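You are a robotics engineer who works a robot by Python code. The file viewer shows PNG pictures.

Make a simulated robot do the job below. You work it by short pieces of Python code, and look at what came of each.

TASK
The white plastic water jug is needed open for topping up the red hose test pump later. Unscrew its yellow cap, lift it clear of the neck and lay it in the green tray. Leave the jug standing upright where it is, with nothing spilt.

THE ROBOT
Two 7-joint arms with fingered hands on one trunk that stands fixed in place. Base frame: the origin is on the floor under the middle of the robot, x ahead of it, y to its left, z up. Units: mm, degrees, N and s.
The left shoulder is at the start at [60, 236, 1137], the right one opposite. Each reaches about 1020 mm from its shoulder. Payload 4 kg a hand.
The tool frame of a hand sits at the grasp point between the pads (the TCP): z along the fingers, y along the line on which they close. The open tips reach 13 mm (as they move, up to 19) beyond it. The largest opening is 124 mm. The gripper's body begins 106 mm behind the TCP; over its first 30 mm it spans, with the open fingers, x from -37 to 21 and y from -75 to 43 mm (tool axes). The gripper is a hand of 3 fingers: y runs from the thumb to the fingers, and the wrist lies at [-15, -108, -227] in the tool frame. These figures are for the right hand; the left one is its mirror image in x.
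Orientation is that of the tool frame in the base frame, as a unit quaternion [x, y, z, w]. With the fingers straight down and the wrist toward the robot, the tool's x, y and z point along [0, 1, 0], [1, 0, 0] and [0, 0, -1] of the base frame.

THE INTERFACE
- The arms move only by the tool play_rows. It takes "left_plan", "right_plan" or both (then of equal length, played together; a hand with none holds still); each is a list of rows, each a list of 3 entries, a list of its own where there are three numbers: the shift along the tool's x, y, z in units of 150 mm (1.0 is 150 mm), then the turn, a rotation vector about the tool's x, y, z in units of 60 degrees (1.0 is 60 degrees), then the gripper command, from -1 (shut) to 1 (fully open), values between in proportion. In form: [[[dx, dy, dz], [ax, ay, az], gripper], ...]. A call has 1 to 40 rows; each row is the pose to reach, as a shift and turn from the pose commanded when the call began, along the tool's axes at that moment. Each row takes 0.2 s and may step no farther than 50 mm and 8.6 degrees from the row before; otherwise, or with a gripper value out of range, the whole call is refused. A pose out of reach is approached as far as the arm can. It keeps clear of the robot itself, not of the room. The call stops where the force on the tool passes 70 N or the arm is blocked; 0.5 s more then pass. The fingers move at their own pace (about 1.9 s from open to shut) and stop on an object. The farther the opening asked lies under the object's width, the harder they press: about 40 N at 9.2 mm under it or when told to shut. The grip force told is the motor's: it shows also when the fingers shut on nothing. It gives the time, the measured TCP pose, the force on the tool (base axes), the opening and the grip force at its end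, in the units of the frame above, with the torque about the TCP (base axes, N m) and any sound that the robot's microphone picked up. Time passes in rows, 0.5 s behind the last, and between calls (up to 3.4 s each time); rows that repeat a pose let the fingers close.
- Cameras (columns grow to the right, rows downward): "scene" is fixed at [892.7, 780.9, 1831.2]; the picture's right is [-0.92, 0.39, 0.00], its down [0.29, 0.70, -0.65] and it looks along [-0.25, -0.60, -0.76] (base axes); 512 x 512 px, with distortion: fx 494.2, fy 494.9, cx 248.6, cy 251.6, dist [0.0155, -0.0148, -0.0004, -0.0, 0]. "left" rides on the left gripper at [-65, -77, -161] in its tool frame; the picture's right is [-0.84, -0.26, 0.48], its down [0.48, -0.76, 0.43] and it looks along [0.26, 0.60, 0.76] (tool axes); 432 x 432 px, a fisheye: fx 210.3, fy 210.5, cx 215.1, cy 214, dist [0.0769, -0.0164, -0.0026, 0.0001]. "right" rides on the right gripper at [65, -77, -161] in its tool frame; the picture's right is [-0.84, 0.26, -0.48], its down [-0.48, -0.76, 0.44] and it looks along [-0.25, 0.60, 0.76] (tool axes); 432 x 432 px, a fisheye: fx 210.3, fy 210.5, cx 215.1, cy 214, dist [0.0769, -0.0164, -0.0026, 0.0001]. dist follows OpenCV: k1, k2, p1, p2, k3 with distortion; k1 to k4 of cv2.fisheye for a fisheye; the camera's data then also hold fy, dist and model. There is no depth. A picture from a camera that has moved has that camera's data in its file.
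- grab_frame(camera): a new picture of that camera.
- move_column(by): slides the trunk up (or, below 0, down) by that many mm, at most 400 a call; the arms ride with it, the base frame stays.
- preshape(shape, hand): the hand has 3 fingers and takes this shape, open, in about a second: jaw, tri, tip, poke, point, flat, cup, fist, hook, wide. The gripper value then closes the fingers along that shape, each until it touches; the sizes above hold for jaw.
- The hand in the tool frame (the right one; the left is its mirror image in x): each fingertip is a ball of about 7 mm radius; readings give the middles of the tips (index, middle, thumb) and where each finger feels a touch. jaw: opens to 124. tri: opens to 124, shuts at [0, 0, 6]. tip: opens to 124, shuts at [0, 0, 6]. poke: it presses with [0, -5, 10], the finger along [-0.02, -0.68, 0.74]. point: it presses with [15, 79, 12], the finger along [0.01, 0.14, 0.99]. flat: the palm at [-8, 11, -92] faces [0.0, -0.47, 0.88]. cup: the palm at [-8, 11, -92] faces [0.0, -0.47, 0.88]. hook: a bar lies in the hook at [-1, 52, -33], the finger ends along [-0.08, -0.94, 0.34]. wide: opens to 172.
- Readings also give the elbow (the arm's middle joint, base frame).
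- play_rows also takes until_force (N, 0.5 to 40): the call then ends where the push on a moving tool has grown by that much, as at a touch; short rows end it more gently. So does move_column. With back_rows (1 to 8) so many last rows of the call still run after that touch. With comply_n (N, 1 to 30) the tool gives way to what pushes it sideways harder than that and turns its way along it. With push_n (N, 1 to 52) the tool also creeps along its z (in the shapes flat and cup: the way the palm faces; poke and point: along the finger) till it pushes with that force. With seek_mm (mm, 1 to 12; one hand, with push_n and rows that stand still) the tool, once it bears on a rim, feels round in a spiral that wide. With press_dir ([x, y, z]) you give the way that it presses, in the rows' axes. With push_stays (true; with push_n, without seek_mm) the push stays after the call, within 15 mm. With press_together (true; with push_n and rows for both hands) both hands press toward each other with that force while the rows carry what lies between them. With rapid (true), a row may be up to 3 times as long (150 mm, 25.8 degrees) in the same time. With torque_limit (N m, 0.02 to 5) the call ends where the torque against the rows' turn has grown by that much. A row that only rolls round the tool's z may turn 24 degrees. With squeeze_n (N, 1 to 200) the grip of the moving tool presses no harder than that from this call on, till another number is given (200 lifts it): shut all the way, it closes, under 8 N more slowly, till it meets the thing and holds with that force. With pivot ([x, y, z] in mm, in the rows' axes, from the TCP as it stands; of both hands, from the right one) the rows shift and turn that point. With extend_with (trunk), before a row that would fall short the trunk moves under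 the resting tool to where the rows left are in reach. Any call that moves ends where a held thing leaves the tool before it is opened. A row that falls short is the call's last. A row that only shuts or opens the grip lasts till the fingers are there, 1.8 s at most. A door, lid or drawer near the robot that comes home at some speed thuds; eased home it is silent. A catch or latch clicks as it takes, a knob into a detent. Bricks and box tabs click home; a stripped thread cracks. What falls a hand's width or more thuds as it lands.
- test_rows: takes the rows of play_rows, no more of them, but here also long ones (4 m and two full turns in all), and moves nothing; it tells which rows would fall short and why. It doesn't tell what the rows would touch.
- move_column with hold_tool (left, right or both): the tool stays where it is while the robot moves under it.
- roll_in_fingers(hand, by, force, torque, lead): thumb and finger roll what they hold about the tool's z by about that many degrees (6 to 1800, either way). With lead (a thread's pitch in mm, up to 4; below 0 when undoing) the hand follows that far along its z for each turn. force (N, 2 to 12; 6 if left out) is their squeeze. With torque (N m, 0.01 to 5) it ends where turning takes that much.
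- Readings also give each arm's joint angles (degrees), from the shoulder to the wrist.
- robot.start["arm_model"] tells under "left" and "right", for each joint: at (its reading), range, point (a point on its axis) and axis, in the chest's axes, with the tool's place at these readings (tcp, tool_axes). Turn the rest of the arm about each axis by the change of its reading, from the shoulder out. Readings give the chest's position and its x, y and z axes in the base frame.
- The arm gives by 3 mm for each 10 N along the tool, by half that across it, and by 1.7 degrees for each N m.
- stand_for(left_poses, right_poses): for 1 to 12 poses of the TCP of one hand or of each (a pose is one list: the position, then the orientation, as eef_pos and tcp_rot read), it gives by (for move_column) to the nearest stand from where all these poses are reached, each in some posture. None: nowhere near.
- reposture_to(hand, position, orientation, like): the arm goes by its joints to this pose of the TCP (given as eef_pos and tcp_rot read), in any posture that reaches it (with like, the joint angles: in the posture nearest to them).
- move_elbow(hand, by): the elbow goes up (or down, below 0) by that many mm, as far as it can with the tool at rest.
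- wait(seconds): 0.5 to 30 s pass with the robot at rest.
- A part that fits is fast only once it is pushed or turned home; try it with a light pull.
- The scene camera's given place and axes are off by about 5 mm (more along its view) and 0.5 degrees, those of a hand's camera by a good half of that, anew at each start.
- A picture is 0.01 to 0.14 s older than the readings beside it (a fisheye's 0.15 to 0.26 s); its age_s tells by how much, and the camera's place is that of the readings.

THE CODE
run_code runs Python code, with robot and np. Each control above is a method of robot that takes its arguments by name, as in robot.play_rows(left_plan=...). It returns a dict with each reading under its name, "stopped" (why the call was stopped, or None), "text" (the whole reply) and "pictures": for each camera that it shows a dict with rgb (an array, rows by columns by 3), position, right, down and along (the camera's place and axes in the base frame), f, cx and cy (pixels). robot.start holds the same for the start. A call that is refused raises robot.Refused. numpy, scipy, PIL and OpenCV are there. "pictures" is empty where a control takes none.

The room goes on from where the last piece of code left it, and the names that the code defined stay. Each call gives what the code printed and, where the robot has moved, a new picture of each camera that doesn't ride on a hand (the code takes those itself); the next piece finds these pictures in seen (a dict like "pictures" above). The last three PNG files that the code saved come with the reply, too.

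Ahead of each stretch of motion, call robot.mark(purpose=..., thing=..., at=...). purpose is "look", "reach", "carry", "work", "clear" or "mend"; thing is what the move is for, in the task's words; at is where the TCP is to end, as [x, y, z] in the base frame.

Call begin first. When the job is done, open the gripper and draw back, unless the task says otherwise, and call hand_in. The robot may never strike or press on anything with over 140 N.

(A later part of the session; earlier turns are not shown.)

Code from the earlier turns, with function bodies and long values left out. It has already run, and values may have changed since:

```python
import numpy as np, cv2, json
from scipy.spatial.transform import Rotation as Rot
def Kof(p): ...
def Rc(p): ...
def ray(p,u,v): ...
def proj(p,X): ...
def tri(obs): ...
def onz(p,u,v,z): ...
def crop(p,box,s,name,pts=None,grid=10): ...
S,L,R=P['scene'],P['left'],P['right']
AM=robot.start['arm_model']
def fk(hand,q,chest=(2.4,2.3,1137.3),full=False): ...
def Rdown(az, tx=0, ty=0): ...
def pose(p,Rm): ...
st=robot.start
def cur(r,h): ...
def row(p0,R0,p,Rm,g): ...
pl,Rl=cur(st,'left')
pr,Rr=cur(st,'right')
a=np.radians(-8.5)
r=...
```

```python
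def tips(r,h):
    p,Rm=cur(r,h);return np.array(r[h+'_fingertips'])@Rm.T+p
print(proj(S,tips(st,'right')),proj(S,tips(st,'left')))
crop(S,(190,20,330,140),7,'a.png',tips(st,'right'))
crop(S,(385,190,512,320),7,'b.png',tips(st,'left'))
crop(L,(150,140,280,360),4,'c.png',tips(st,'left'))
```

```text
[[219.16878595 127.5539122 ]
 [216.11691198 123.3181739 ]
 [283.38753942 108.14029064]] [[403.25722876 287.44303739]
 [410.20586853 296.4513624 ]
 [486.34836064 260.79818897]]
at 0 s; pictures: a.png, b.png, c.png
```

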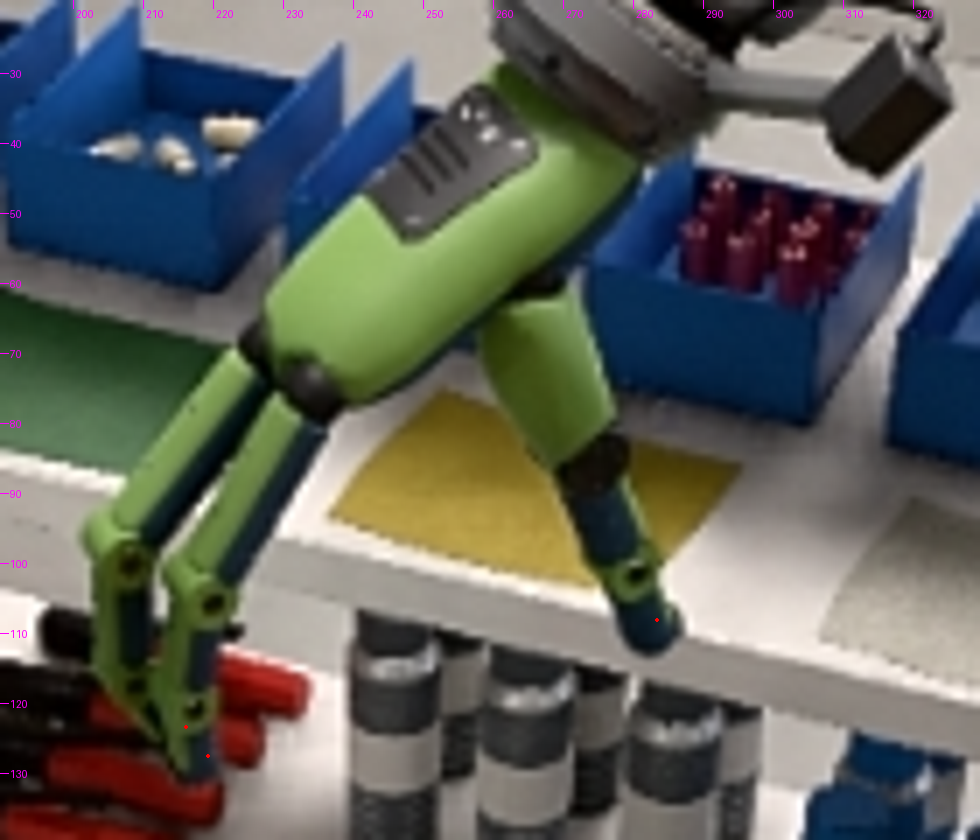

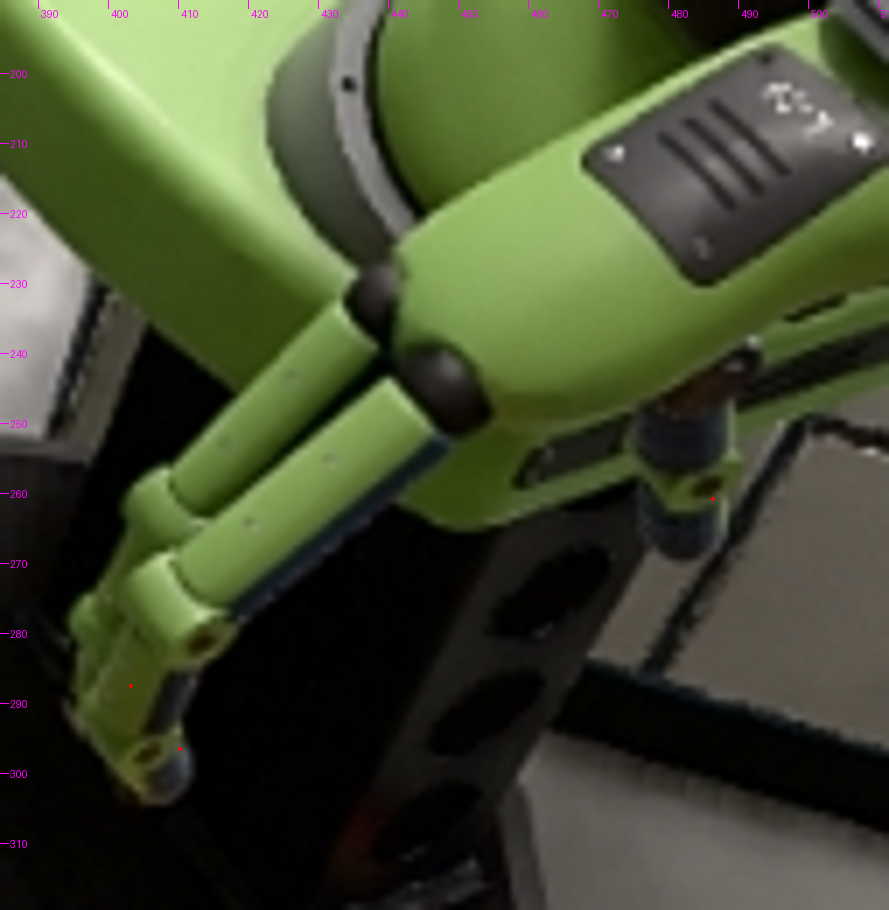

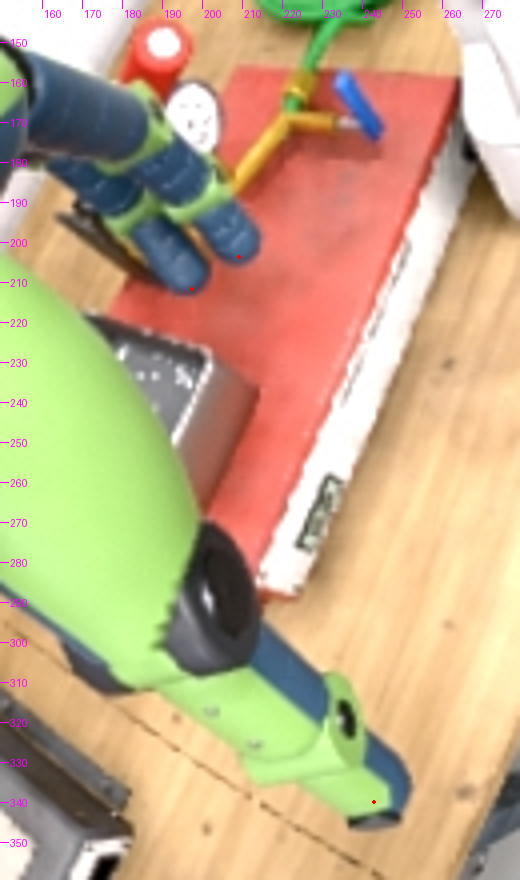

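```python
from scipy.optimize import least_squares
def adj(p,x):
    # x: shift(3) and rotvec(3, deg) in camera axes
    q=dict(p);M=Rc(p);U,_,Vt=np.linalg.svd(M);M=U@Vt
    q['position']=np.array(p['position'])+M@x[:3];M2=M@Rot.from_rotvec(np.radians(x[3:])).as_matrix()
    q['right'],q['down'],q['along']=M2.T
    return q
pts={
'cap':[('S',191.5,307.5,.5),('L',272.8,108,.5),('R',90.5,117.5,.5)],
'hbase':[('S',231,360,1),('L',283,167.5,1.5),('R',61,166.5,1.5)],
'hknee':[('S',231.5,337,2),('L',275.5,146,2),('R',59,145,2)],
'blue':[('L',235,159.5,.7),('S',208,413,.7),('R',52.5,119.5,.7)],
'pumpc':[('L',264,159,.7),('S',181.5,402,.7)],
'pumpc2':[('L',208,156,.7),('R',75.5,100,.7)],
'pumpc3':[('L',213,285.5,1.5),('S',399.5,494,1.5)],
't_nr':[('S',88,281,.7),('L',337.5,96.5,.7),('R',197,187,.7)],
't_fr':[('S',12,295,.7),('L',317,78.5,.7),('R',216,162,.7)],
't_nl':[('S',93.5,355,.7),('R',151.5,153.5,.7)],
't_nlb':[('S',99.5,368.5,.7),('R',146.5,164,.7)],
't_nrb':[('L',339.5,107.5,.7),('R',190.5,196,.7)],
't_fl':[('L',276,96.5,1),('R',174.5,132,1)],
'bench':[('S',58.5,281.5,.7),('L',342,93,.7),('R',213.5,192.5,.7)],
'lever':[('S',307,348,.7),('L',190.3,150.2,.5)],
'knot':[('S',386.5,439.5,.5),('L',261.5,230.3,.5)],
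'gauge':[('L',197.3,170,.7),('R',32.3,94.3,.7)],
'nut':[('L',224,162,1),('R',65.5,115,1),('S',167,470,1)],
}
known=[('S',tips(st,'right')[0],217.5,127.5,1.5),('S',tips(st,'right')[2],282.3,109,1.5),('S',tips(st,'left')[1],406.8,299.5,2),('S',tips(st,'left')[2],482,263.5,2)]
C0={'S':S,'L':L,'R':R};sig={'S':[3,3,6,.4,.4,.4],'L':[2,2,3,.25,.25,.25],'R':[2,2,3,.25,.25,.25]}
names=list(pts)
X0=np.concatenate([np.zeros(18)]+[tri([(C0[c],u,v) for c,u,v,s in pts[n]])[0] for n in names])
def res(x):
    C={c:adj(C0[c],x[6*i:6*i+6]) for i,c in enumerate('SLR')}
    r=[x[:18]/np.concatenate([sig[c] for c in 'SLR'])]
    for k,n in enumerate(names):
        for c,u,v,s in pts[n]: r.append((proj(C[c],x[18+3*k:21+3*k])[0]-[u,v])/s)
    for c,X,u,v,s in known: r.append((proj(C[c],X)[0]-[u,v])/s)
    return np.concatenate(r)
sol=least_squares(res,X0,loss='soft_l1')
x=sol.x;print(x[:18].reshape(3,6).round(2),sol.cost)
DX={c:x[6*i:6*i+6] for i,c in enumerate('SLR')}
C={c:adj(C0[c],DX[c]) for c in 'SLR'}
for k,n in enumerate(names): print(n,x[18+3*k:21+3*k].round(1),[(proj(C[c],x[18+3*k:21+3*k])[0]-[u,v]).round(1).tolist() for c,u,v,s in pts[n]])
```

```text
[[ 1.49 -0.43  3.6   0.08  0.15 -0.35]
 [-0.52  2.82 -1.5  -0.19 -0.06  0.03]
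 [ 0.76 -0.5  -2.47 -0.02  0.04  0.19]] 132.71663219879704
cap [ 794.2  307.5 1133.2] [[-0.1, -0.1], [0.1, 0.2], [-0.0, -0.2]]
hbase [742.8 351.6 990.1] [[0.1, -0.1], [-0.3, 0.3], [0.6, -0.1]]
hknee [ 740.6  349.8 1070.6] [[-0.6, -0.6], [0.1, 1.6], [-0.1, -0.6]]
blue [ 820.6  449.8 1032.7] [[0.2, -0.4], [0.2, 0.2], [0.1, -0.0]]
pumpc [851.6 374.1 943.5] [[0.2, -0.4], [0.2, 0.2]]
pumpc2 [1018.2  540.5  940.9] [[0.1, 0.1], [0.0, -0.2]]
pumpc3 [560.2 662.3 929.6] [[0.0, -0.0], [0.0, 0.0]]
t_nr [960.3   9.3 926. ] [[0.3, 0.2], [-0.3, -0.4], [0.4, 0.2]]
t_fr [1123.9  -17.1  924.4] [[0.1, 0.2], [-0.1, -0.3], [0.2, 0.1]]
t_nl [986.8 199.2 923.2] [[-0.3, -0.2], [-0.8, 0.2]]
t_nlb [986.9 200.3 866.4] [[-0.1, -0.1], [-0.2, 0.1]]
t_nrb [951.6  10.9 878.6] [[-0.0, -0.0], [-0.0, 0.0]]
t_fl [1142.8  178.9  928. ] [[0.0, 0.0], [0.0, -0.0]]
bench [1031.1  -66.2  868.3] [[0.1, 0.0], [-0.3, -0.0], [0.3, 0.1]]
lever [ 682.4  496.6 1230. ] [[-0.0, -0.0], [-0.0, 0.0]]
knot [504.9 560.9 864.8] [[-0.5, -0.2], [-0.4, 62.8]]
gauge [ 847.1  559.6 1050.6] [[0.1, 0.1], [0.0, -0.1]]
nut [910.5 488.7 968.3] [[0.5, -0.7], [-0.3, -0.0], [0.1, 0.2]]
at 0 s; pictures: none, as the robot has not moved
```

```python
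pts.pop('knot');names=list(pts)
X0=np.concatenate([np.zeros(18)]+[tri([(C0[c],u,v) for c,u,v,s in pts[n]])[0] for n in names])
sol=least_squares(res,X0,loss='soft_l1');x=sol.x;print(x[:18].reshape(3,6).round(2),sol.cost)
DX={c:x[6*i:6*i+6] for i,c in enumerate('SLR')};C={c:adj(C0[c],DX[c]) for c in 'SLR'}
W={n:x[18+3*k:21+3*k] for k,n in enumerate(names)}
for n in W: print(n,W[n].round(1))
print('notch+y',tri([(C['L'],265,150),(C['S'],197.5,376)]), 'notch-y',onz(C['R'],86,177,1008),onz(C['L'],303,148.5,1008))
def jugpts(c,az,s0,s1,w,sn,zn,zt,rc=22,zb=867):
    e=np.array([np.cos(np.radians(az)),np.sin(np.radians(az)),0]);n=np.array([e[1],-e[0],0]);o=np.array([c[0],c[1],0])
    out=[]
    def rr(a,b,z,r1,r2):
        for cs,cn,a0,r in((b-r2,w-r2,0,r2),(a+r1,w-r1,90,r1),(a+r1,-w+r1,180,r1),(b-r2,-w+r2,270,r2)):
            for t in np.radians(np.linspace(a0,a0+90,6)): out.append(o+e*(cs+r*np.cos(t))+n*(cn+r*np.sin(t))+[0,0,z])
        for t in np.linspace(a+r1,b-r2,12):
            for k in(-w,w): out.append(o+e*t+n*k+[0,0,z])
        for t in np.linspace(-w+r1,w-r1,8): out.append(o+e*a+n*t+[0,0,z])
        for t in np.linspace(-w+r2,w-r2,8): out.append(o+e*b+n*t+[0,0,z])
    rr(s0,s1,zb+8,rc,rc);rr(s0,s1,zn-15,rc,rc);rr(s0,sn,zt,rc,1)
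    return np.array(out)
def circ(c,r,z,n=24): t=np.linspace(0,2*np.pi,n,endpoint=False);return np.stack([c[0]+r*np.cos(t),c[1]+r*np.sin(t),z+0*t],1)
cap=W['cap']
J=np.vstack([jugpts(cap,140,-65,85,57,22,1008,1075),circ(cap,22.5,cap[2]),circ(cap,22.5,cap[2]-22)])
crop(C['S'],(130,280,270,430),7,'a.png',J)
crop(C['L'],(230,70,350,210),7,'b.png',J)
crop(C['R'],(40,95,150,220),8,'c.png',J)
```

```text
[[ 0.21 -1.38  1.03  0.01  0.26 -0.38]
 [-0.05  2.73  1.   -0.16 -0.02 -0.08]
 [ 0.49 -0.7  -1.88  0.02  0.01  0.12]] 5.680244630705989
cap [ 794.1  307.8 1132.9]
hbase [742.5 352.3 989.8]
hknee [ 740.4  350.1 1070.4]
blue [ 820.6  450.3 1032. ]
pumpc [851.6 374.7 943. ]
pumpc2 [1016.1  539.7  942. ]
pumpc3 [559.6 663.4 928.3]
t_nr [960.1  10.5 926.5]
t_fr [1123.7  -15.9  924.7]
t_nl [986.8 200.  923. ]
t_nlb [986.9 201.2 866. ]
t_nrb [951.6  11.9 879.2]
t_fl [1141.8  179.8  928.6]
bench [1030.7  -64.7  869. ]
lever [ 681.9  496.4 1229.1]
gauge [ 845.6  558.7 1051.2]
nut [910.7 489.5 967.3]
notch+y (array([ 813.8,  366.9, 1009.2]), [1.9, 1.9]) notch-y [ 741.9  275.4 1008. ] [ 750.6  280.6 1008. ]
at 0 s; pictures: a.png, b.png, c.png
```

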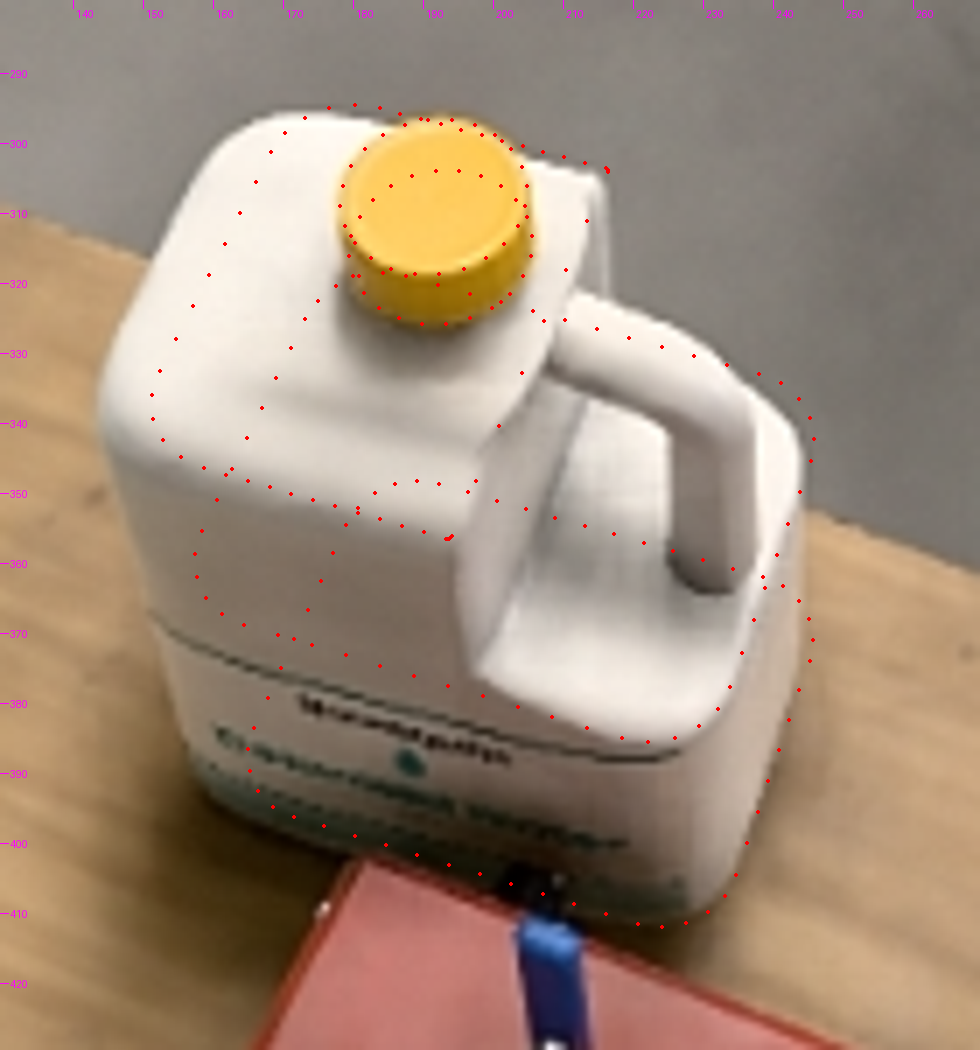

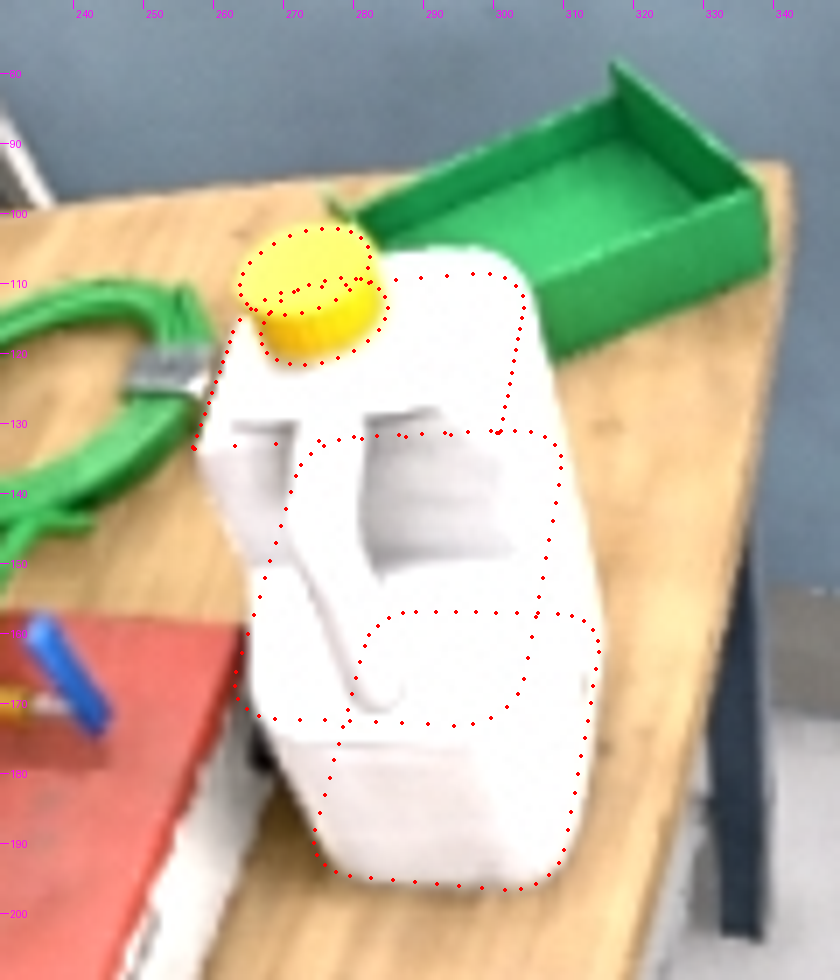

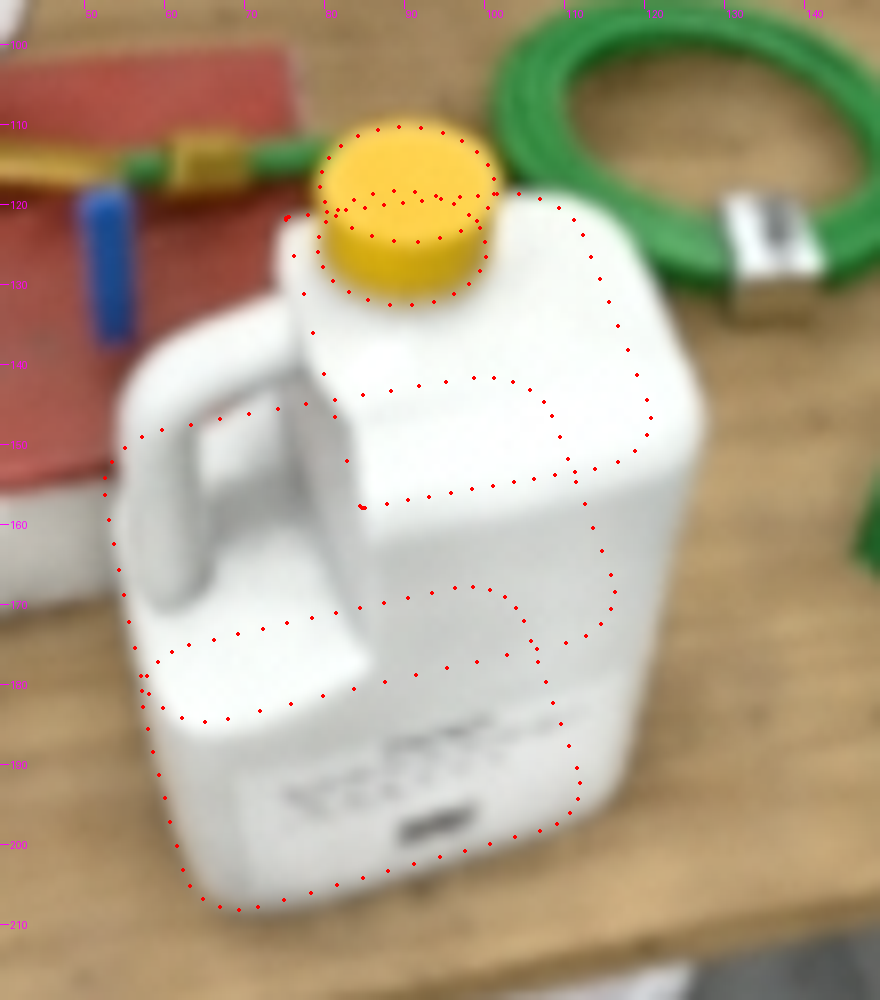

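```python
def ontool(cam,u,v,p,Rm,xt):
    o,d=ray(cam,u,v);o=Rm.T@(o-p);d=Rm.T@d;return (o+d*(xt-o[0])/d[0]).round(0)
for n,u,v,xt in (('thumb tip',282.3,109,0),('IP',280,101.5,8),('tMCP',274.5,86,8),('tbase',267,62,8),('t out1',279,79,0),('t out2',272,60,0),('t in',258,70,0),('fMCP',233,76,22),('PIP',220,105.5,22),('DIP',217.5,120.5,17),('tip',217.5,127.5,8),('flange lo',283,42,0),('flange hi',260,26,0)):
    print(n,ontool(C['S'],u,v,pr,Rr,xt))
J=np.vstack([jugpts(cap,141,-81,83,57,21,1008,1070,rc=30),circ(cap,23,cap[2]),circ(cap,23,cap[2]-21)])
crop(C['S'],(130,280,270,430),7,'a.png',J)
crop(C['R'],(40,95,150,220),8,'c.png',J)
crop(C['L'],(0,0,190,190),5,'b.png')
for u,v in ((0,335),(30,345),(50,365),(58,400),(30,410),(100,450),(200,490)): print(u,v,[x.round(2) for x in ray(C['S'],u,v)])
```

```text
thumb tip [  0. -69.   2.]
IP [  8. -59. -22.]
tMCP [  8. -45. -57.]
tbase [   8.  -28. -107.]
t out1 [  0. -58. -64.]
t out2 [   0.  -42. -104.]
t in [ -0. -15. -91.]
fMCP [  22.   41. -103.]
PIP [ 22.  67. -52.]
DIP [ 17.  71. -19.]
tip [ 8. 69.  3.]
flange lo [   0.  -61. -133.]
flange hi [   0.  -16. -169.]
0 335 [array([ 891.85,  779.4 , 1831.31]), array([ 0.23, -0.59, -0.77])]
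30 345 [array([ 891.85,  779.4 , 1831.31]), array([ 0.19, -0.57, -0.8 ])]
50 365 [array([ 891.85,  779.4 , 1831.31]), array([ 0.16, -0.54, -0.83])]
58 400 [array([ 891.85,  779.4 , 1831.31]), array([ 0.17, -0.48, -0.86])]
30 410 [array([ 891.85,  779.4 , 1831.31]), array([ 0.21, -0.48, -0.85])]
100 450 [array([ 891.85,  779.4 , 1831.31]), array([ 0.12, -0.39, -0.91])]
200 490 [array([ 891.85,  779.4 , 1831.31]), array([-0.02, -0.27, -0.96])]
at 0 s; pictures: a.png, c.png, b.png
```

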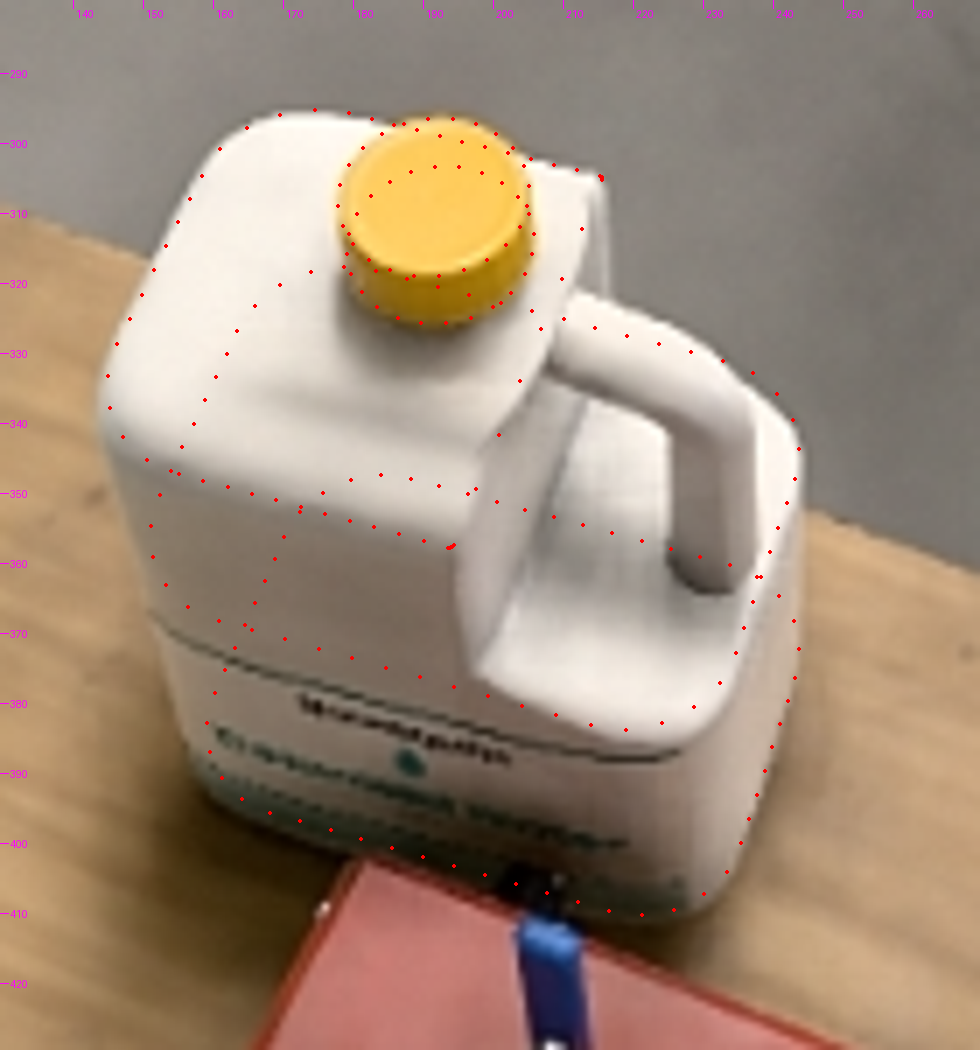

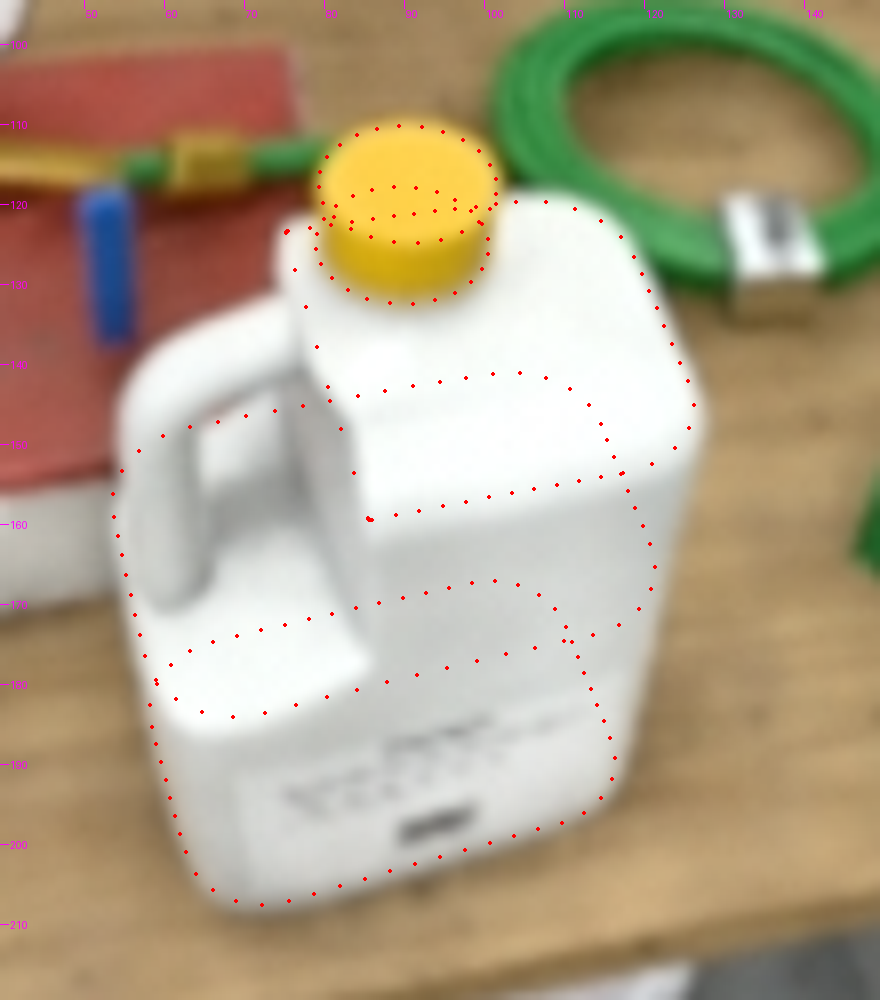

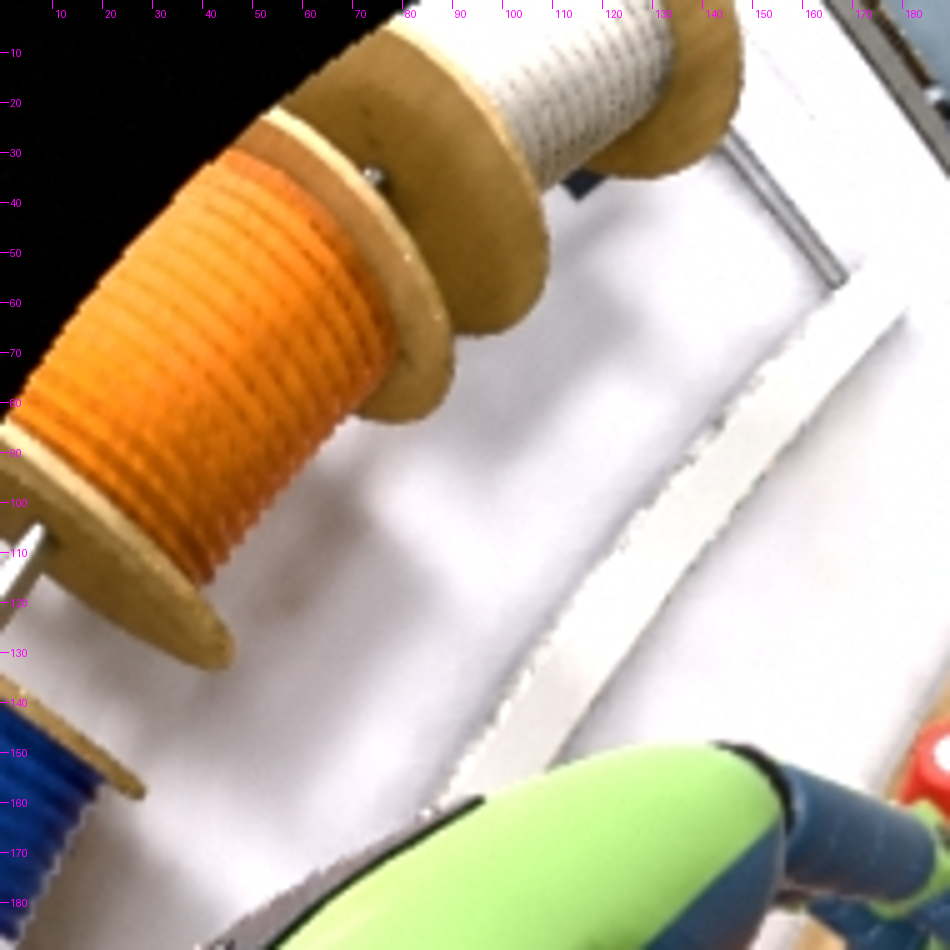

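```python
from scipy.spatial.transform import Slerp
print('spool axle',tri([(C['S'],62,426),(C['L'],74,35)]))
JA=141
e=np.array([np.cos(np.radians(JA)),np.sin(np.radians(JA)),0]);n=np.array([e[1],-e[0],0]);Z=np.array([0,0,1.])
def jug(s,d,z): return np.array([cap[0],cap[1],0])+e*s+n*(d-57)+Z*z
def Rside(az):
    a=np.radians(az);z=np.array([np.cos(a),np.sin(a),0]);return np.stack([Z,np.cross(z,Z),z],1)
RG=Rside(51-18)
PG=jug(21,55,1038)+RG[:,1]*50-RG[:,2]*3
print(PG,RG)
CMD={'left':cur(st,'left'),'right':cur(st,'right')}
def ease(N,k=1.0):
    t=np.arange(1,N+1)/N;return (1-k)*t+k*(0.5-0.5*np.cos(np.pi*t))
def bez(ctrl,t):
    c=[np.array(x,float) for x in ctrl]
    while len(c)>1: c=[a*(1-t)+b*t for a,b in zip(c[:-1],c[1:])]
    return c[0]
def path(p0,R0,ctrl,R1,N,g0,g1,k=0.7,rot_end=1.0):
    sl=Slerp([0,1],Rot.from_matrix([R0,R1]));out=[]
    for t in ease(N,k):
        t=min(t,1.0);out.append((bez([p0]+list(ctrl),t),sl(min(1,t/rot_end)).as_matrix(),g0+(g1-g0)*t))
    return out
def rows(h,pp):
    p0,R0=CMD[h];prev=(p0,R0);ms=ma=0
    for p,Rm,g in pp:
        ms=max(ms,np.linalg.norm(p-prev[0]));ma=max(ma,np.degrees(Rot.from_matrix(prev[1].T@Rm).magnitude()));prev=(p,Rm)
    print(h,'rows',len(pp),'max step',round(ms,1),round(ma,1))
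    return [row(p0,R0,p,Rm,g) for p,Rm,g in pp]
def G(w): return float(np.clip(w/62-1,-1,1))
PRE=PG-RG[:,2]*85
rp=path(*CMD['right'],[[590,100,1170],PRE-RG[:,2]*70,PRE],RG,22,1,1,rot_end=0.92)
LPRE=np.array([cap[0],cap[1],1178])
lp=path(*CMD['left'],[[540,400,1280],[cap[0]-20,cap[1]+5,1270],LPRE],Rdown(-60),22,1,G(76))
r=robot.test_rows(left_plan=rows('left',lp),right_plan=rows('right',rp));print(r['text'])
r=robot.test_rows(right_plan=rows('right',rp+[(PG,RG,1)]));print(r['text'])
c0=np.array([cap[0],cap[1],1131])
r=robot.test_rows(left_plan=rows('left',lp+[(c0,Rdown(a),0) for a in range(-60,91,10)]));print(r['text'])
lev=W['lever']
print(min(np.linalg.norm(p+Rm@np.array(t)-lev) for p,Rm,g in lp for t in ([0,69,5],[0,-69,2],[0,70,-50])))
```

```text
spool axle (array([ 959.6,  596.2, 1508.6]), [19.7, 19.7])
[ 801.27302395  275.93973636 1038.        ] [[ 0.          0.54463904  0.83867057]
 [ 0.         -0.83867057  0.54463904]
 [ 1.          0.          0.        ]]
left rows 22 max step 30.7 3.8
right rows 22 max step 25.9 7.1
right hand would fall short: row 15, 16, 17, 18, 19, 20, 21, 22 (row 15: joint 5, 7 at its end (1 is at the shoulder); short by 10.0 mm and 4.0 degrees; another posture of the arm reaches the last pose; with extend_with the robot looks for a place from which the rows are in reach)
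left fingertips at the last pose, as now bent (base frame): [[820.0, 242.0, 1174.0], [835.0, 251.0, 1174.0], [758.0, 366.0, 1177.0]]
right fingertips at the last pose, as now bent (base frame): [[771.0, 173.0, 1047.0], [771.0, 173.0, 1030.0], [694.0, 287.0, 1040.0]]
right rows 23 max step 85.0 7.1
every row is in reach
right fingertips at the last pose, as now bent (base frame): [[842.0, 219.0, 1047.0], [842.0, 219.0, 1030.0], [765.0, 334.0, 1040.0]]
left rows 38 max step 47.0 10.0
every row is in reach
left fingertips at the last pose, as now bent (base frame): [[801.0, 375.0, 1128.0], [784.0, 375.0, 1128.0], [793.0, 237.0, 1130.0]]
117.71300222722672
at 0 s; pictures: scene
```

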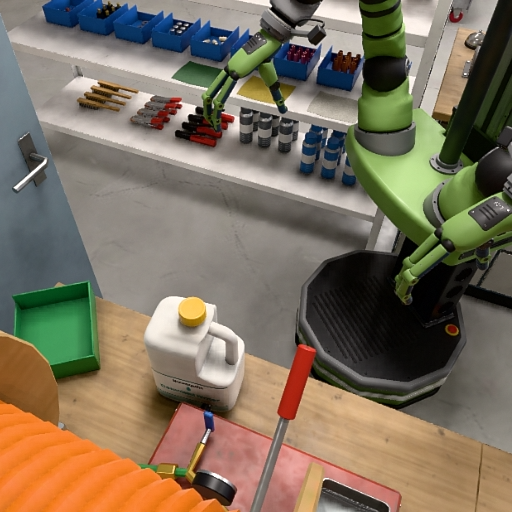

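```python
def ik(hand,p,Rm,q0,chest=(2.4,2.3,1137.3),fix=None,w=0.02):
    lo,hi=np.array(AM[hand]['range']).T
    def f(q):
        pp,RR=fk(hand,q,chest)
        r=[pp-p,np.degrees(Rot.from_matrix(RR.T@Rm).as_rotvec())*3,w*(q-q0)]
        if fix is not None: r.append([3*(q[fix[0]]-fix[1])])
        return np.concatenate(r)
    s=least_squares(f,np.clip(q0,lo+.1,hi-.1),bounds=(lo,hi));pp,RR,pts=fk(hand,s.x,chest,True)
    return s.x,np.linalg.norm(pp-p),np.degrees(Rot.from_matrix(RR.T@Rm).magnitude()),pts
q=np.array(AM['right']['at'])
for p,Rm,g in rp+[(PG,RG,1)]:
    q,ep,er,pts=ik('right',p,Rm,q);print(p.round(0),q.round(0),round(ep,1),round(er,1),pts[3].round(0),pts[5].round(0))
qf=q.copy()
for j3 in range(-20,140,15):
    q,ep,er,pts=ik('right',PG,RG,q if j3>-20 else qf,fix=(2,j3));print(j3,q.round(0),round(ep,1),round(er,1),pts[3].round(0))
q=qf
for j3 in range(-20,-140,-15):
    q,ep,er,pts=ik('right',PG,RG,q,fix=(2,j3));print(j3,q.round(0),round(ep,1),round(er,1),pts[3].round(0))
```

```text
[ 574.   35. 1275.] [-43.  21.  -2.  91. -45.  57.  58.] 0.0 0.0 [ 193. -242. 1514.] [ 463.   16. 1500.]
[ 575.   40. 1267.] [-43.  21.  -2.  93. -46.  54.  62.] 0.0 0.0 [ 191. -244. 1515.] [ 459.   15. 1488.]
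[ 578.   47. 1256.] [-44.  21.  -3.  96. -49.  50.  67.] 0.0 0.0 [ 189. -245. 1516.] [ 455.   14. 1473.]
[ 581.   55. 1244.] [-45.  20.  -4.  99. -52.  46.  74.] 0.0 0.0 [ 187. -244. 1516.] [ 450.   14. 1454.]
[ 585.   65. 1229.] [-46.  21.  -6. 102. -56.  41.  84.] 0.0 0.0 [ 186. -241. 1517.] [ 445.   14. 1431.]
[ 590.   75. 1212.] [-48.  21.  -9. 106. -63.  36.  96.] 0.0 0.0 [ 186. -234. 1517.] [ 440.   16. 1405.]
[ 597.   87. 1194.] [-51.  23. -13. 109. -74.  31. 113.] 0.0 0.0 [ 188. -221. 1516.] [ 436.   20. 1374.]
[ 605.  100. 1175.] [-52.  25. -15. 112. -89.  29. 134.] 0.0 0.0 [ 194. -206. 1513.] [ 432.   25. 1341.]
[ 614.  114. 1156.] [ -50.   28.  -13.  114. -105.   31.  157.] 0.0 0.0 [ 210. -192. 1506.] [ 429.   33. 1305.]
[ 625.  128. 1136.] [ -39.   32.    0.  115. -118.   40.  172.] 0.0 0.0 [ 248. -198. 1489.] [ 428.   44. 1267.]
[ 636.  142. 1118.] [ -12.   42.   35.  116. -129.   61.  172.] 0.0 0.0 [ 341. -252. 1422.] [ 428.   56. 1230.]
[ 647.  156. 1101.] [  -1.   56.   49.  115. -140.   76.  172.] 0.0 0.0 [ 403. -270. 1342.] [ 429.   71. 1193.]
[ 659.  168. 1085.] [   3.   67.   56.  113. -151.   85.  172.] 0.0 0.0 [ 438. -269. 1266.] [ 432.   88. 1158.]
[ 671.  180. 1072.] [   5.   77.   60.  110. -162.   91.  172.] 0.0 0.0 [ 455. -260. 1200.] [ 437.  106. 1125.]
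[ 682.  191. 1061.] [   4.   82.   62.  106. -164.   93.  172.] 2.7 4.0 [ 459. -243. 1171.] [ 445.  127. 1116.]
[ 692.  201. 1053.] [   3.   85.   64.  102. -164.   94.  172.] 6.0 9.0 [ 460. -226. 1157.] [ 455.  145. 1114.]
[ 702.  209. 1047.] [   2.   88.   65.   98. -164.   95.  172.] 9.0 13.5 [ 460. -211. 1146.] [ 464.  161. 1114.]
[ 710.  215. 1043.] [   0.   89.   66.   94. -164.   95.  172.] 11.5 17.5 [ 459. -198. 1139.] [ 473.  174. 1115.]
[ 717.  221. 1040.] [  -1.   91.   67.   92. -164.   95.  172.] 13.1 20.2 [ 458. -188. 1134.] [ 481.  184. 1116.]
[ 723.  225. 1039.] [  -2.   91.   67.   90. -164.   94.  172.] 13.0 20.1 [ 457. -183. 1134.] [ 486.  188. 1114.]
[ 727.  228. 1038.] [  -2.   91.   67.   89. -164.   94.  172.] 12.9 20.1 [ 457. -180. 1134.] [ 491.  192. 1113.]
[ 730.  230. 1038.] [  -2.   91.   67.   88. -164.   93.  172.] 12.8 20.0 [ 457. -177. 1134.] [ 494.  194. 1113.]
[ 801.  276. 1038.] [ -12.   94.   64.   64. -164.   80.  172.] 11.1 17.7 [ 440. -106. 1134.] [ 563.  245. 1102.]
-20 [-45. 109. -20.   2. -78.  65. 172.] 38.7 19.3 [ 330.   54. 1071.]
-5 [-45. 109.  -5.   2. -93.  66. 172.] 38.7 19.3 [ 324.   60. 1071.]
10 [ -44.  109.   10.    2. -108.   66.  172.] 38.7 19.3 [ 318.   65. 1074.]
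25 [ -44.  109.   25.    2. -123.   66.  172.] 38.6 19.2 [ 313.   71. 1078.]
40 [ -44.  109.   40.    2. -138.   66.  172.] 38.6 19.1 [ 309.   75. 1084.]
55 [ -44.  109.   55.    2. -154.   67.  172.] 38.6 19.0 [ 306.   78. 1091.]
70 [ -44.  109.   68.    2. -164.   67.  172.] 38.6 19.0 [ 305.   80. 1101.]
85 [ -44.  107.   75.    2. -164.   67.  172.] 38.7 21.2 [ 307.   80. 1116.]
100 [ -43.  105.   84.    2. -164.   66.  167.] 41.1 25.8 [ 312.   76. 1136.]
115 [ -42.  102.   95.    2. -164.   64.  157.] 47.7 31.6 [ 324.   65. 1160.]
130 [ -39.  100.  108.    2. -164.   59.  142.] 58.9 37.6 [ 343.   45. 1181.]
-20 [-45. 109. -20.   2. -78.  65. 172.] 38.7 19.3 [ 330.   54. 1071.]
-35 [-45. 109. -35.   2. -62.  65. 172.] 38.6 19.2 [ 336.   48. 1073.]
-50 [-45. 109. -50.   2. -47.  65. 172.] 38.6 19.1 [ 342.   44. 1077.]
-65 [-45. 109. -65.   2. -32.  65. 172.] 38.6 19.0 [ 347.   40. 1083.]
-80 [-45. 109. -80.   2. -17.  65. 172.] 38.5 18.9 [ 350.   37. 1089.]
-95 [-45. 110. -95.   2.  -2.  65. 172.] 38.5 18.8 [ 352.   36. 1097.]
-110 [ -45.  110. -110.    2.   13.   65.  172.] 38.4 18.7 [ 353.   37. 1105.]
-125 [ -45.  110. -125.    2.   27.   65.  172.] 38.4 18.5 [ 352.   39. 1113.]
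at 0 s; pictures: none, as the robot has not moved
```

```python
rng=np.random.default_rng(0)
def allsol(hand,p,Rm,N=40,chest=(2.4,2.3,1137.3)):
    lo,hi=np.array(AM[hand]['range']).T;out=[]
    for i in range(N):
        q,ep,er,pts=ik(hand,p,Rm,rng.uniform(lo,hi)*0.8,chest,w=0.002)
        if ep<1 and er<.5: out.append((min((q-lo).min(),(hi-q).min()),q,pts[3]))
    out.sort(key=lambda t:-t[2][2])
    for m,q,el in out: print(round(m),q.round(0),el.round(0))
allsol('right',PG,RG,30)
print('flipped')
RF=Rside(43)@Rot.from_euler('z',180,degrees=True).as_matrix()
allsol('right',PG,RF,30)
```

```text
35 [ -47.   83.  -12.   64. -123.   62. -130.] [ 342.   29. 1245.]
33 [ -52.   85.  -22.   64. -115.   56. -126.] [ 319.   52. 1243.]
36 [-43.  82.  -6.  64.  53. -65.  48.] [ 355.   14. 1243.]
30 [ -59.   88.  -35.   64. -105.   49. -123.] [ 288.   81. 1231.]
35 [-35.  83.   8.  64.  42. -71.  42.] [ 384.  -18. 1231.]
25 [ -34.   83.   10.   64. -139.   71. -139.] [ 387.  -22. 1228.]
34 [-30.  84.  17.  64.  35. -74.  37.] [ 400.  -38. 1217.]
34 [-28.  84.  21.  64.  32. -75.  35.] [ 407.  -47. 1208.]
33 [-27.  85.  23.  64.  31. -76.  34.] [ 410.  -51. 1205.]
33 [-26.  85.  25.  64.  29. -77.  33.] [ 412.  -54. 1202.]
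32 [-25.  86.  27.  64.  28. -77.  32.] [ 414.  -57. 1197.]
32 [-25.  86.  28.  64.  26. -78.  32.] [ 417.  -60. 1194.]
28 [-19.  90.  41.  64.  16. -80.  24.] [ 430.  -82. 1160.]
0 [ -19.   90.   41.   64. -164.   80. -156.] [ 430.  -82. 1160.]
26 [-16.  92.  46.  64.  11. -81.  21.] [ 434.  -90. 1144.]
6 [ -73.  112.  -81.   64.  -47.   20. -135.] [ 205.  137. 1110.]
21 [-12.  97.  56.  64.   2. -82.  14.] [ 437. -102. 1109.]
19 [-11.  99.  60.  64.  -1. -82.  12.] [ 437. -105. 1097.]
14 [ -8. 104.  69.  64. -10. -81.   5.] [ 433. -109. 1063.]
10 [ -7. 108.  75.  64. -16. -80.   1.] [ 429. -109. 1042.]
9 [ -7. 109.  76.  64. -17. -80.   1.] [ 427. -109. 1037.]
0 [ -6. 118.  91.  64. 150.  76. 171.] [ 407. -100.  989.]
flipped
34 [-28.  77. -18.  58. 111.  64. 138.] [ 416.  -85. 1246.]
40 [-30.  78. -22.  59. -66. -66. -41.] [ 411.  -75. 1246.]
36 [-24.  76.  -8.  58. 103.  59. 136.] [ 426. -109. 1243.]
36 [-37.  82. -37.  59. -54. -73. -37.] [ 394.  -37. 1238.]
42 [-19.  76.   0.  59. -84. -55. -45.] [ 434. -130. 1237.]
27 [-40.  84. -44.  58. 132.  76. 145.] [ 386.  -20. 1230.]
32 [-41.  86. -49.  59. -44. -77. -33.] [ 380.   -9. 1223.]
31 [-42.  87. -51.  59. -42. -78. -32.] [ 378.   -5. 1220.]
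36 [ -9.  78.  22.  59.  77.  44. 136.] [ 450. -177. 1209.]
40 [  -8.   78.   24.   59. -105.  -43.  -44.] [ 451. -181. 1205.]
33 [ -4.  80.  32.  59.  65.  39. 139.] [ 456. -197. 1187.]
23 [  2.  86.  50.  59.  41.  31. 149.] [ 460. -221. 1144.]
0 [   6.   92.   63.   59. -164.  -27.  -18.] [ 459. -231. 1105.]
6 [  7.  94.  66.  59.   9.  27. 166.] [ 458. -231. 1095.]
6 [ -48.  112. -101.   59.    5.  -87.   -5.] [ 337.   51. 1091.]
0 [  8.  96.  71.  59.  -0.  27. 172.] [ 457. -232. 1082.]
1 [ -47.  117. -111.   59.   13.  -86.   -0.] [ 335.   47. 1064.]
0 [ -46.  118. -114.   59.   16.  -86.    1.] [ 335.   45. 1056.]
14 [  9. 104.  85.  59. 150. -29.  10.] [ 448. -224. 1038.]
13 [ 10. 105.  87.  59. 146. -30.  11.] [ 447. -223. 1033.]
1 [  8. 117. 110.  59. 112. -40.  26.] [ 425. -188.  978.]
at 0 s; pictures: none, as the robot has not moved
```

```python
q0=np.array(AM['right']['at'])
qp,ep,er,pts=ik('right',PRE,RG,np.array([-35,82,0,85,45,-75,48.]));print(qp.round(0),ep,er,pts[3].round(0))
def jcoord(p): v=np.array(p)-[cap[0],cap[1],0];return np.array([v@e,v@n+57,p[2]])
for t in np.linspace(0,1,13):
    p,Rm,pts=fk('right',q0+(qp-q0)*t,full=True)
    print(round(t,2),p.round(0),'z',Rm[:,2].round(2),'el',pts[3].round(0),'wr',pts[5].round(0),'thumb',jcoord(p+Rm@[0,-69,2]).round(0),'fing',jcoord(p+Rm@[0,69,5]).round(0))
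jp=[(*fk('right',q0+(qp-q0)*t),1) for t in ease(22,.7)]
r=robot.test_rows(left_plan=rows('left',lp),right_plan=rows('right',jp));print(r['text'])
```

```text
[-38.  73.   3.  87.  44. -79.  54.] 0.0009569786287055429 0.0003012599307371171 [ 366.  -31. 1296.]
0.0 [ 573.   31. 1283.] z [ 0.  0. -1.] el [ 194. -242. 1514.] wr [ 465.   16. 1510.] thumb [  51. -341. 1281.] fing [ -56. -254. 1278.]
0.08 [ 578.  106. 1254.] z [-0.03  0.18 -0.98] el [ 214. -221. 1506.] wr [ 479.   41. 1476.] thumb [  91. -284. 1253.] fing [  -8. -187. 1248.]
0.17 [ 581.  175. 1232.] z [-0.07  0.35 -0.93] el [ 234. -200. 1496.] wr [ 491.   65. 1440.] thumb [ 129. -231. 1232.] fing [  37. -129. 1227.]
0.25 [ 585.  235. 1218.] z [-0.09  0.52 -0.85] el [ 252. -180. 1484.] wr [ 501.   86. 1402.] thumb [ 164. -182. 1216.] fing [  74.  -78. 1213.]
0.33 [ 593.  286. 1208.] z [-0.09  0.67 -0.74] el [ 270. -160. 1470.] wr [ 509.  107. 1363.] thumb [ 190. -137. 1206.] fing [  99.  -34. 1205.]
0.42 [ 606.  324. 1201.] z [-0.06  0.8  -0.6 ] el [ 287. -141. 1454.] wr [ 514.  125. 1323.] thumb [ 207.  -96. 1198.] fing [ 110.    3. 1200.]
0.5 [ 626.  350. 1193.] z [ 0.01  0.89 -0.46] el [ 302. -122. 1436.] wr [ 517.  141. 1281.] thumb [ 211.  -59. 1190.] fing [ 107.   31. 1192.]
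0.58 [ 650.  361. 1181.] z [ 0.11  0.94 -0.33] el [ 316. -105. 1416.] wr [ 518.  155. 1239.] thumb [ 204.  -28. 1178.] fing [  90.   49. 1181.]
0.67 [ 676.  358. 1163.] z [ 0.25  0.94 -0.21] el [ 329.  -88. 1395.] wr [ 515.  168. 1196.] thumb [ 187.   -5. 1162.] fing [  62.   55. 1163.]
0.75 [ 701.  342. 1139.] z [ 0.4   0.91 -0.12] el [ 341.  -72. 1372.] wr [ 511.  178. 1153.] thumb [ 161.    9. 1139.] fing [  28.   47. 1138.]
0.83 [ 720.  313. 1109.] z [ 0.56  0.83 -0.06] el [ 351.  -57. 1348.] wr [ 504.  186. 1109.] thumb [ 130.   11. 1110.] fing [  -8.   25. 1107.]
0.92 [ 731.  275. 1074.] z [ 0.71  0.7  -0.02] el [ 359.  -43. 1323.] wr [ 494.  192. 1066.] thumb [9.700e+01 1.000e+00 1.076e+03] fing [ -41.  -11. 1073.]
1.0 [ 730.  230. 1038.] z [ 0.84  0.54 -0.  ] el [ 366.  -31. 1296.] wr [ 481.  196. 1023.] thumb [  66.  -21. 1038.] fing [ -67.  -61. 1038.]
left rows 22 max step 30.7 3.8
right rows 22 max step 38.9 8.1
every row is in reach
left fingertips at the last pose, as now bent (base frame): [[820.0, 242.0, 1174.0], [835.0, 251.0, 1174.0], [758.0, 366.0, 1177.0]]
right fingertips at the last pose, as now bent (base frame): [[771.0, 173.0, 1047.0], [771.0, 173.0, 1030.0], [694.0, 287.0, 1040.0]]
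at 0 s; pictures: scene
```

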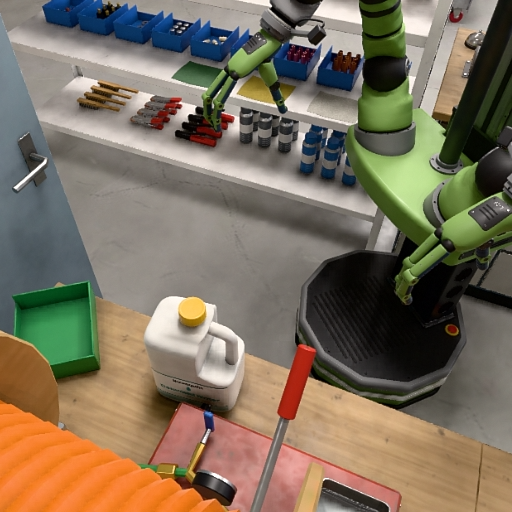

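```python
def shaped(hand,q0,q1,ctrl,N,k=.7,chest=(2.4,2.3,1137.3),p0=None):
    out=[];qs=[];v=q0[[0,1,3]].copy();pf=fk(hand,q0,chest)[0]
    p0=CMD[hand][0] if p0 is None else p0
    for t in ease(N,k):
        qq=q0+(q1-q0)*t;tgt=bez([p0]+ctrl,t)
        def f(v):
            q=qq.copy();q[[0,1,3]]=v;return fk(hand,q,chest)[0]-tgt
        v=least_squares(f,v).x;qq[[0,1,3]]=v
        out.append((tgt,fk(hand,qq,chest)[1],1));qs.append(qq)
    return out,np.array(qs)
rp,qs=shaped('right',q0,qp,[[620,110,1200],PRE-RG[:,2]*60+[0,0,10],PRE],24)
rp[-1]=(PRE,RG,1)
for (p,Rm,g),q in list(zip(rp,qs))[1::2]:
    pts=fk('right',q,full=True)[2]
    print(p.round(0),q.round(0),'z',Rm[:,2].round(2),'el',pts[3].round(0),'wr',pts[5].round(0),'th',jcoord(p+Rm@[0,-69,2]).round(0),'f',jcoord(p+Rm@[0,69,5]).round(0))
lp=path(*CMD['left'],[[540,400,1280],[cap[0]-20,cap[1]+5,1270],LPRE],Rdown(-60),24,1,G(76))
r=robot.test_rows(left_plan=rows('left',lp),right_plan=rows('right',rp));print(r['text'])
r=robot.test_rows(left_plan=rows('left',lp+[lp[-1]]*3),right_plan=rows('right',rp+[(PRE+(PG-PRE)*t,RG,1) for t in (.33,.66,1)]));print(r['text'])
```

```text
[ 578.   40. 1272.] [-41.  21.  -1.  90. -41.  54.  55.] z [-0.01  0.09 -1.  ] el [ 198. -247. 1513.] wr [ 474.    5. 1497.] th [  53. -331. 1270.] f [ -53. -242. 1266.]
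[ 587.   55. 1256.] [-38.  21.  -1.  93. -36.  46.  55.] z [-0.03  0.22 -0.97] el [ 203. -254. 1510.] wr [ 487.  -13. 1476.] th [  55. -314. 1255.] f [ -50. -225. 1249.]
[ 599.   74. 1232.] [-34.  22.  -0.  96. -29.  35.  55.] z [-0.05  0.4  -0.92] el [ 215. -259. 1506.] wr [ 503.  -31. 1439.] th [  58. -291. 1234.] f [ -47. -202. 1224.]
[ 614.   97. 1202.] [-30.  24.   0. 100. -20.  21.  55.] z [-0.05  0.58 -0.81] el [ 233. -260. 1497.] wr [ 517.  -44. 1386.] th [  62. -261. 1206.] f [ -45. -176. 1193.]
[ 632.  122. 1168.] [-27.  28.   1. 105. -10.   6.  55.] z [-0.    0.74 -0.68] el [ 259. -253. 1484.] wr [ 524.  -45. 1322.] th [  68. -226. 1174.] f [ -45. -149. 1157.]
[ 650.  148. 1133.] [-26.  34.   1. 108.  -0. -10.  54.] z [ 0.1   0.84 -0.53] el [ 290. -235. 1465.] wr [ 521.  -29. 1256.] th [  73. -188. 1141.] f [ -47. -123. 1121.]
[ 669.  171. 1100.] [-27.  41.   2. 109.  10. -26.  54.] z [ 0.24  0.88 -0.41] el [ 319. -204. 1441.] wr [ 510.    2. 1196.] th [  76. -149. 1110.] f [ -51. -100. 1088.]
[ 687.  192. 1074.] [-29.  48.   2. 108.  20. -41.  54.] z [ 0.41  0.86 -0.31] el [ 341. -164. 1413.] wr [ 496.   44. 1145.] th [  78. -112. 1082.] f [ -56.  -83. 1063.]
[ 702.  207. 1056.] [-33.  56.   3. 104.  28. -54.  54.] z [ 0.57  0.79 -0.23] el [ 356. -121. 1382.] wr [ 485.   90. 1102.] th [  77.  -79. 1061.] f [ -60.  -71. 1048.]
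[ 715.  219. 1045.] [-35.  63.   3.  98.  36. -66.  54.] z [ 0.7   0.7  -0.14] el [ 364.  -81. 1349.] wr [ 479.  134. 1067.] th [  74.  -53. 1048.] f [ -64.  -64. 1041.]
[ 724.  226. 1040.] [-37.  69.   3.  92.  41. -74.  54.] z [ 0.79  0.61 -0.06] el [ 366.  -50. 1319.] wr [ 479.  171. 1040.] th [  69.  -33. 1041.] f [ -66.  -61. 1038.]
[ 730.  230. 1038.] [-38.  73.   3.  87.  44. -79.  54.] z [0.84 0.54 0.  ] el [ 366.  -31. 1296.] wr [ 481.  196. 1023.] th [  66.  -21. 1038.] f [ -67.  -61. 1038.]
left rows 24 max step 28.1 3.5
right rows 24 max step 23.8 6.6
every row is in reach
left fingertips at the last pose, as now bent (base frame): [[820.0, 242.0, 1174.0], [835.0, 251.0, 1174.0], [758.0, 366.0, 1177.0]]
right fingertips at the last pose, as now bent (base frame): [[771.0, 173.0, 1047.0], [771.0, 173.0, 1030.0], [694.0, 287.0, 1040.0]]
left rows 27 max step 28.1 3.5
right rows 27 max step 28.9 6.6
every row is in reach
left fingertips at the last pose, as now bent (base frame): [[820.0, 242.0, 1174.0], [835.0, 251.0, 1174.0], [758.0, 366.0, 1177.0]]
right fingertips at the last pose, as now bent (base frame): [[842.0, 219.0, 1047.0], [842.0, 219.0, 1030.0], [765.0, 334.0, 1040.0]]
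at 0 s; pictures: scene
```

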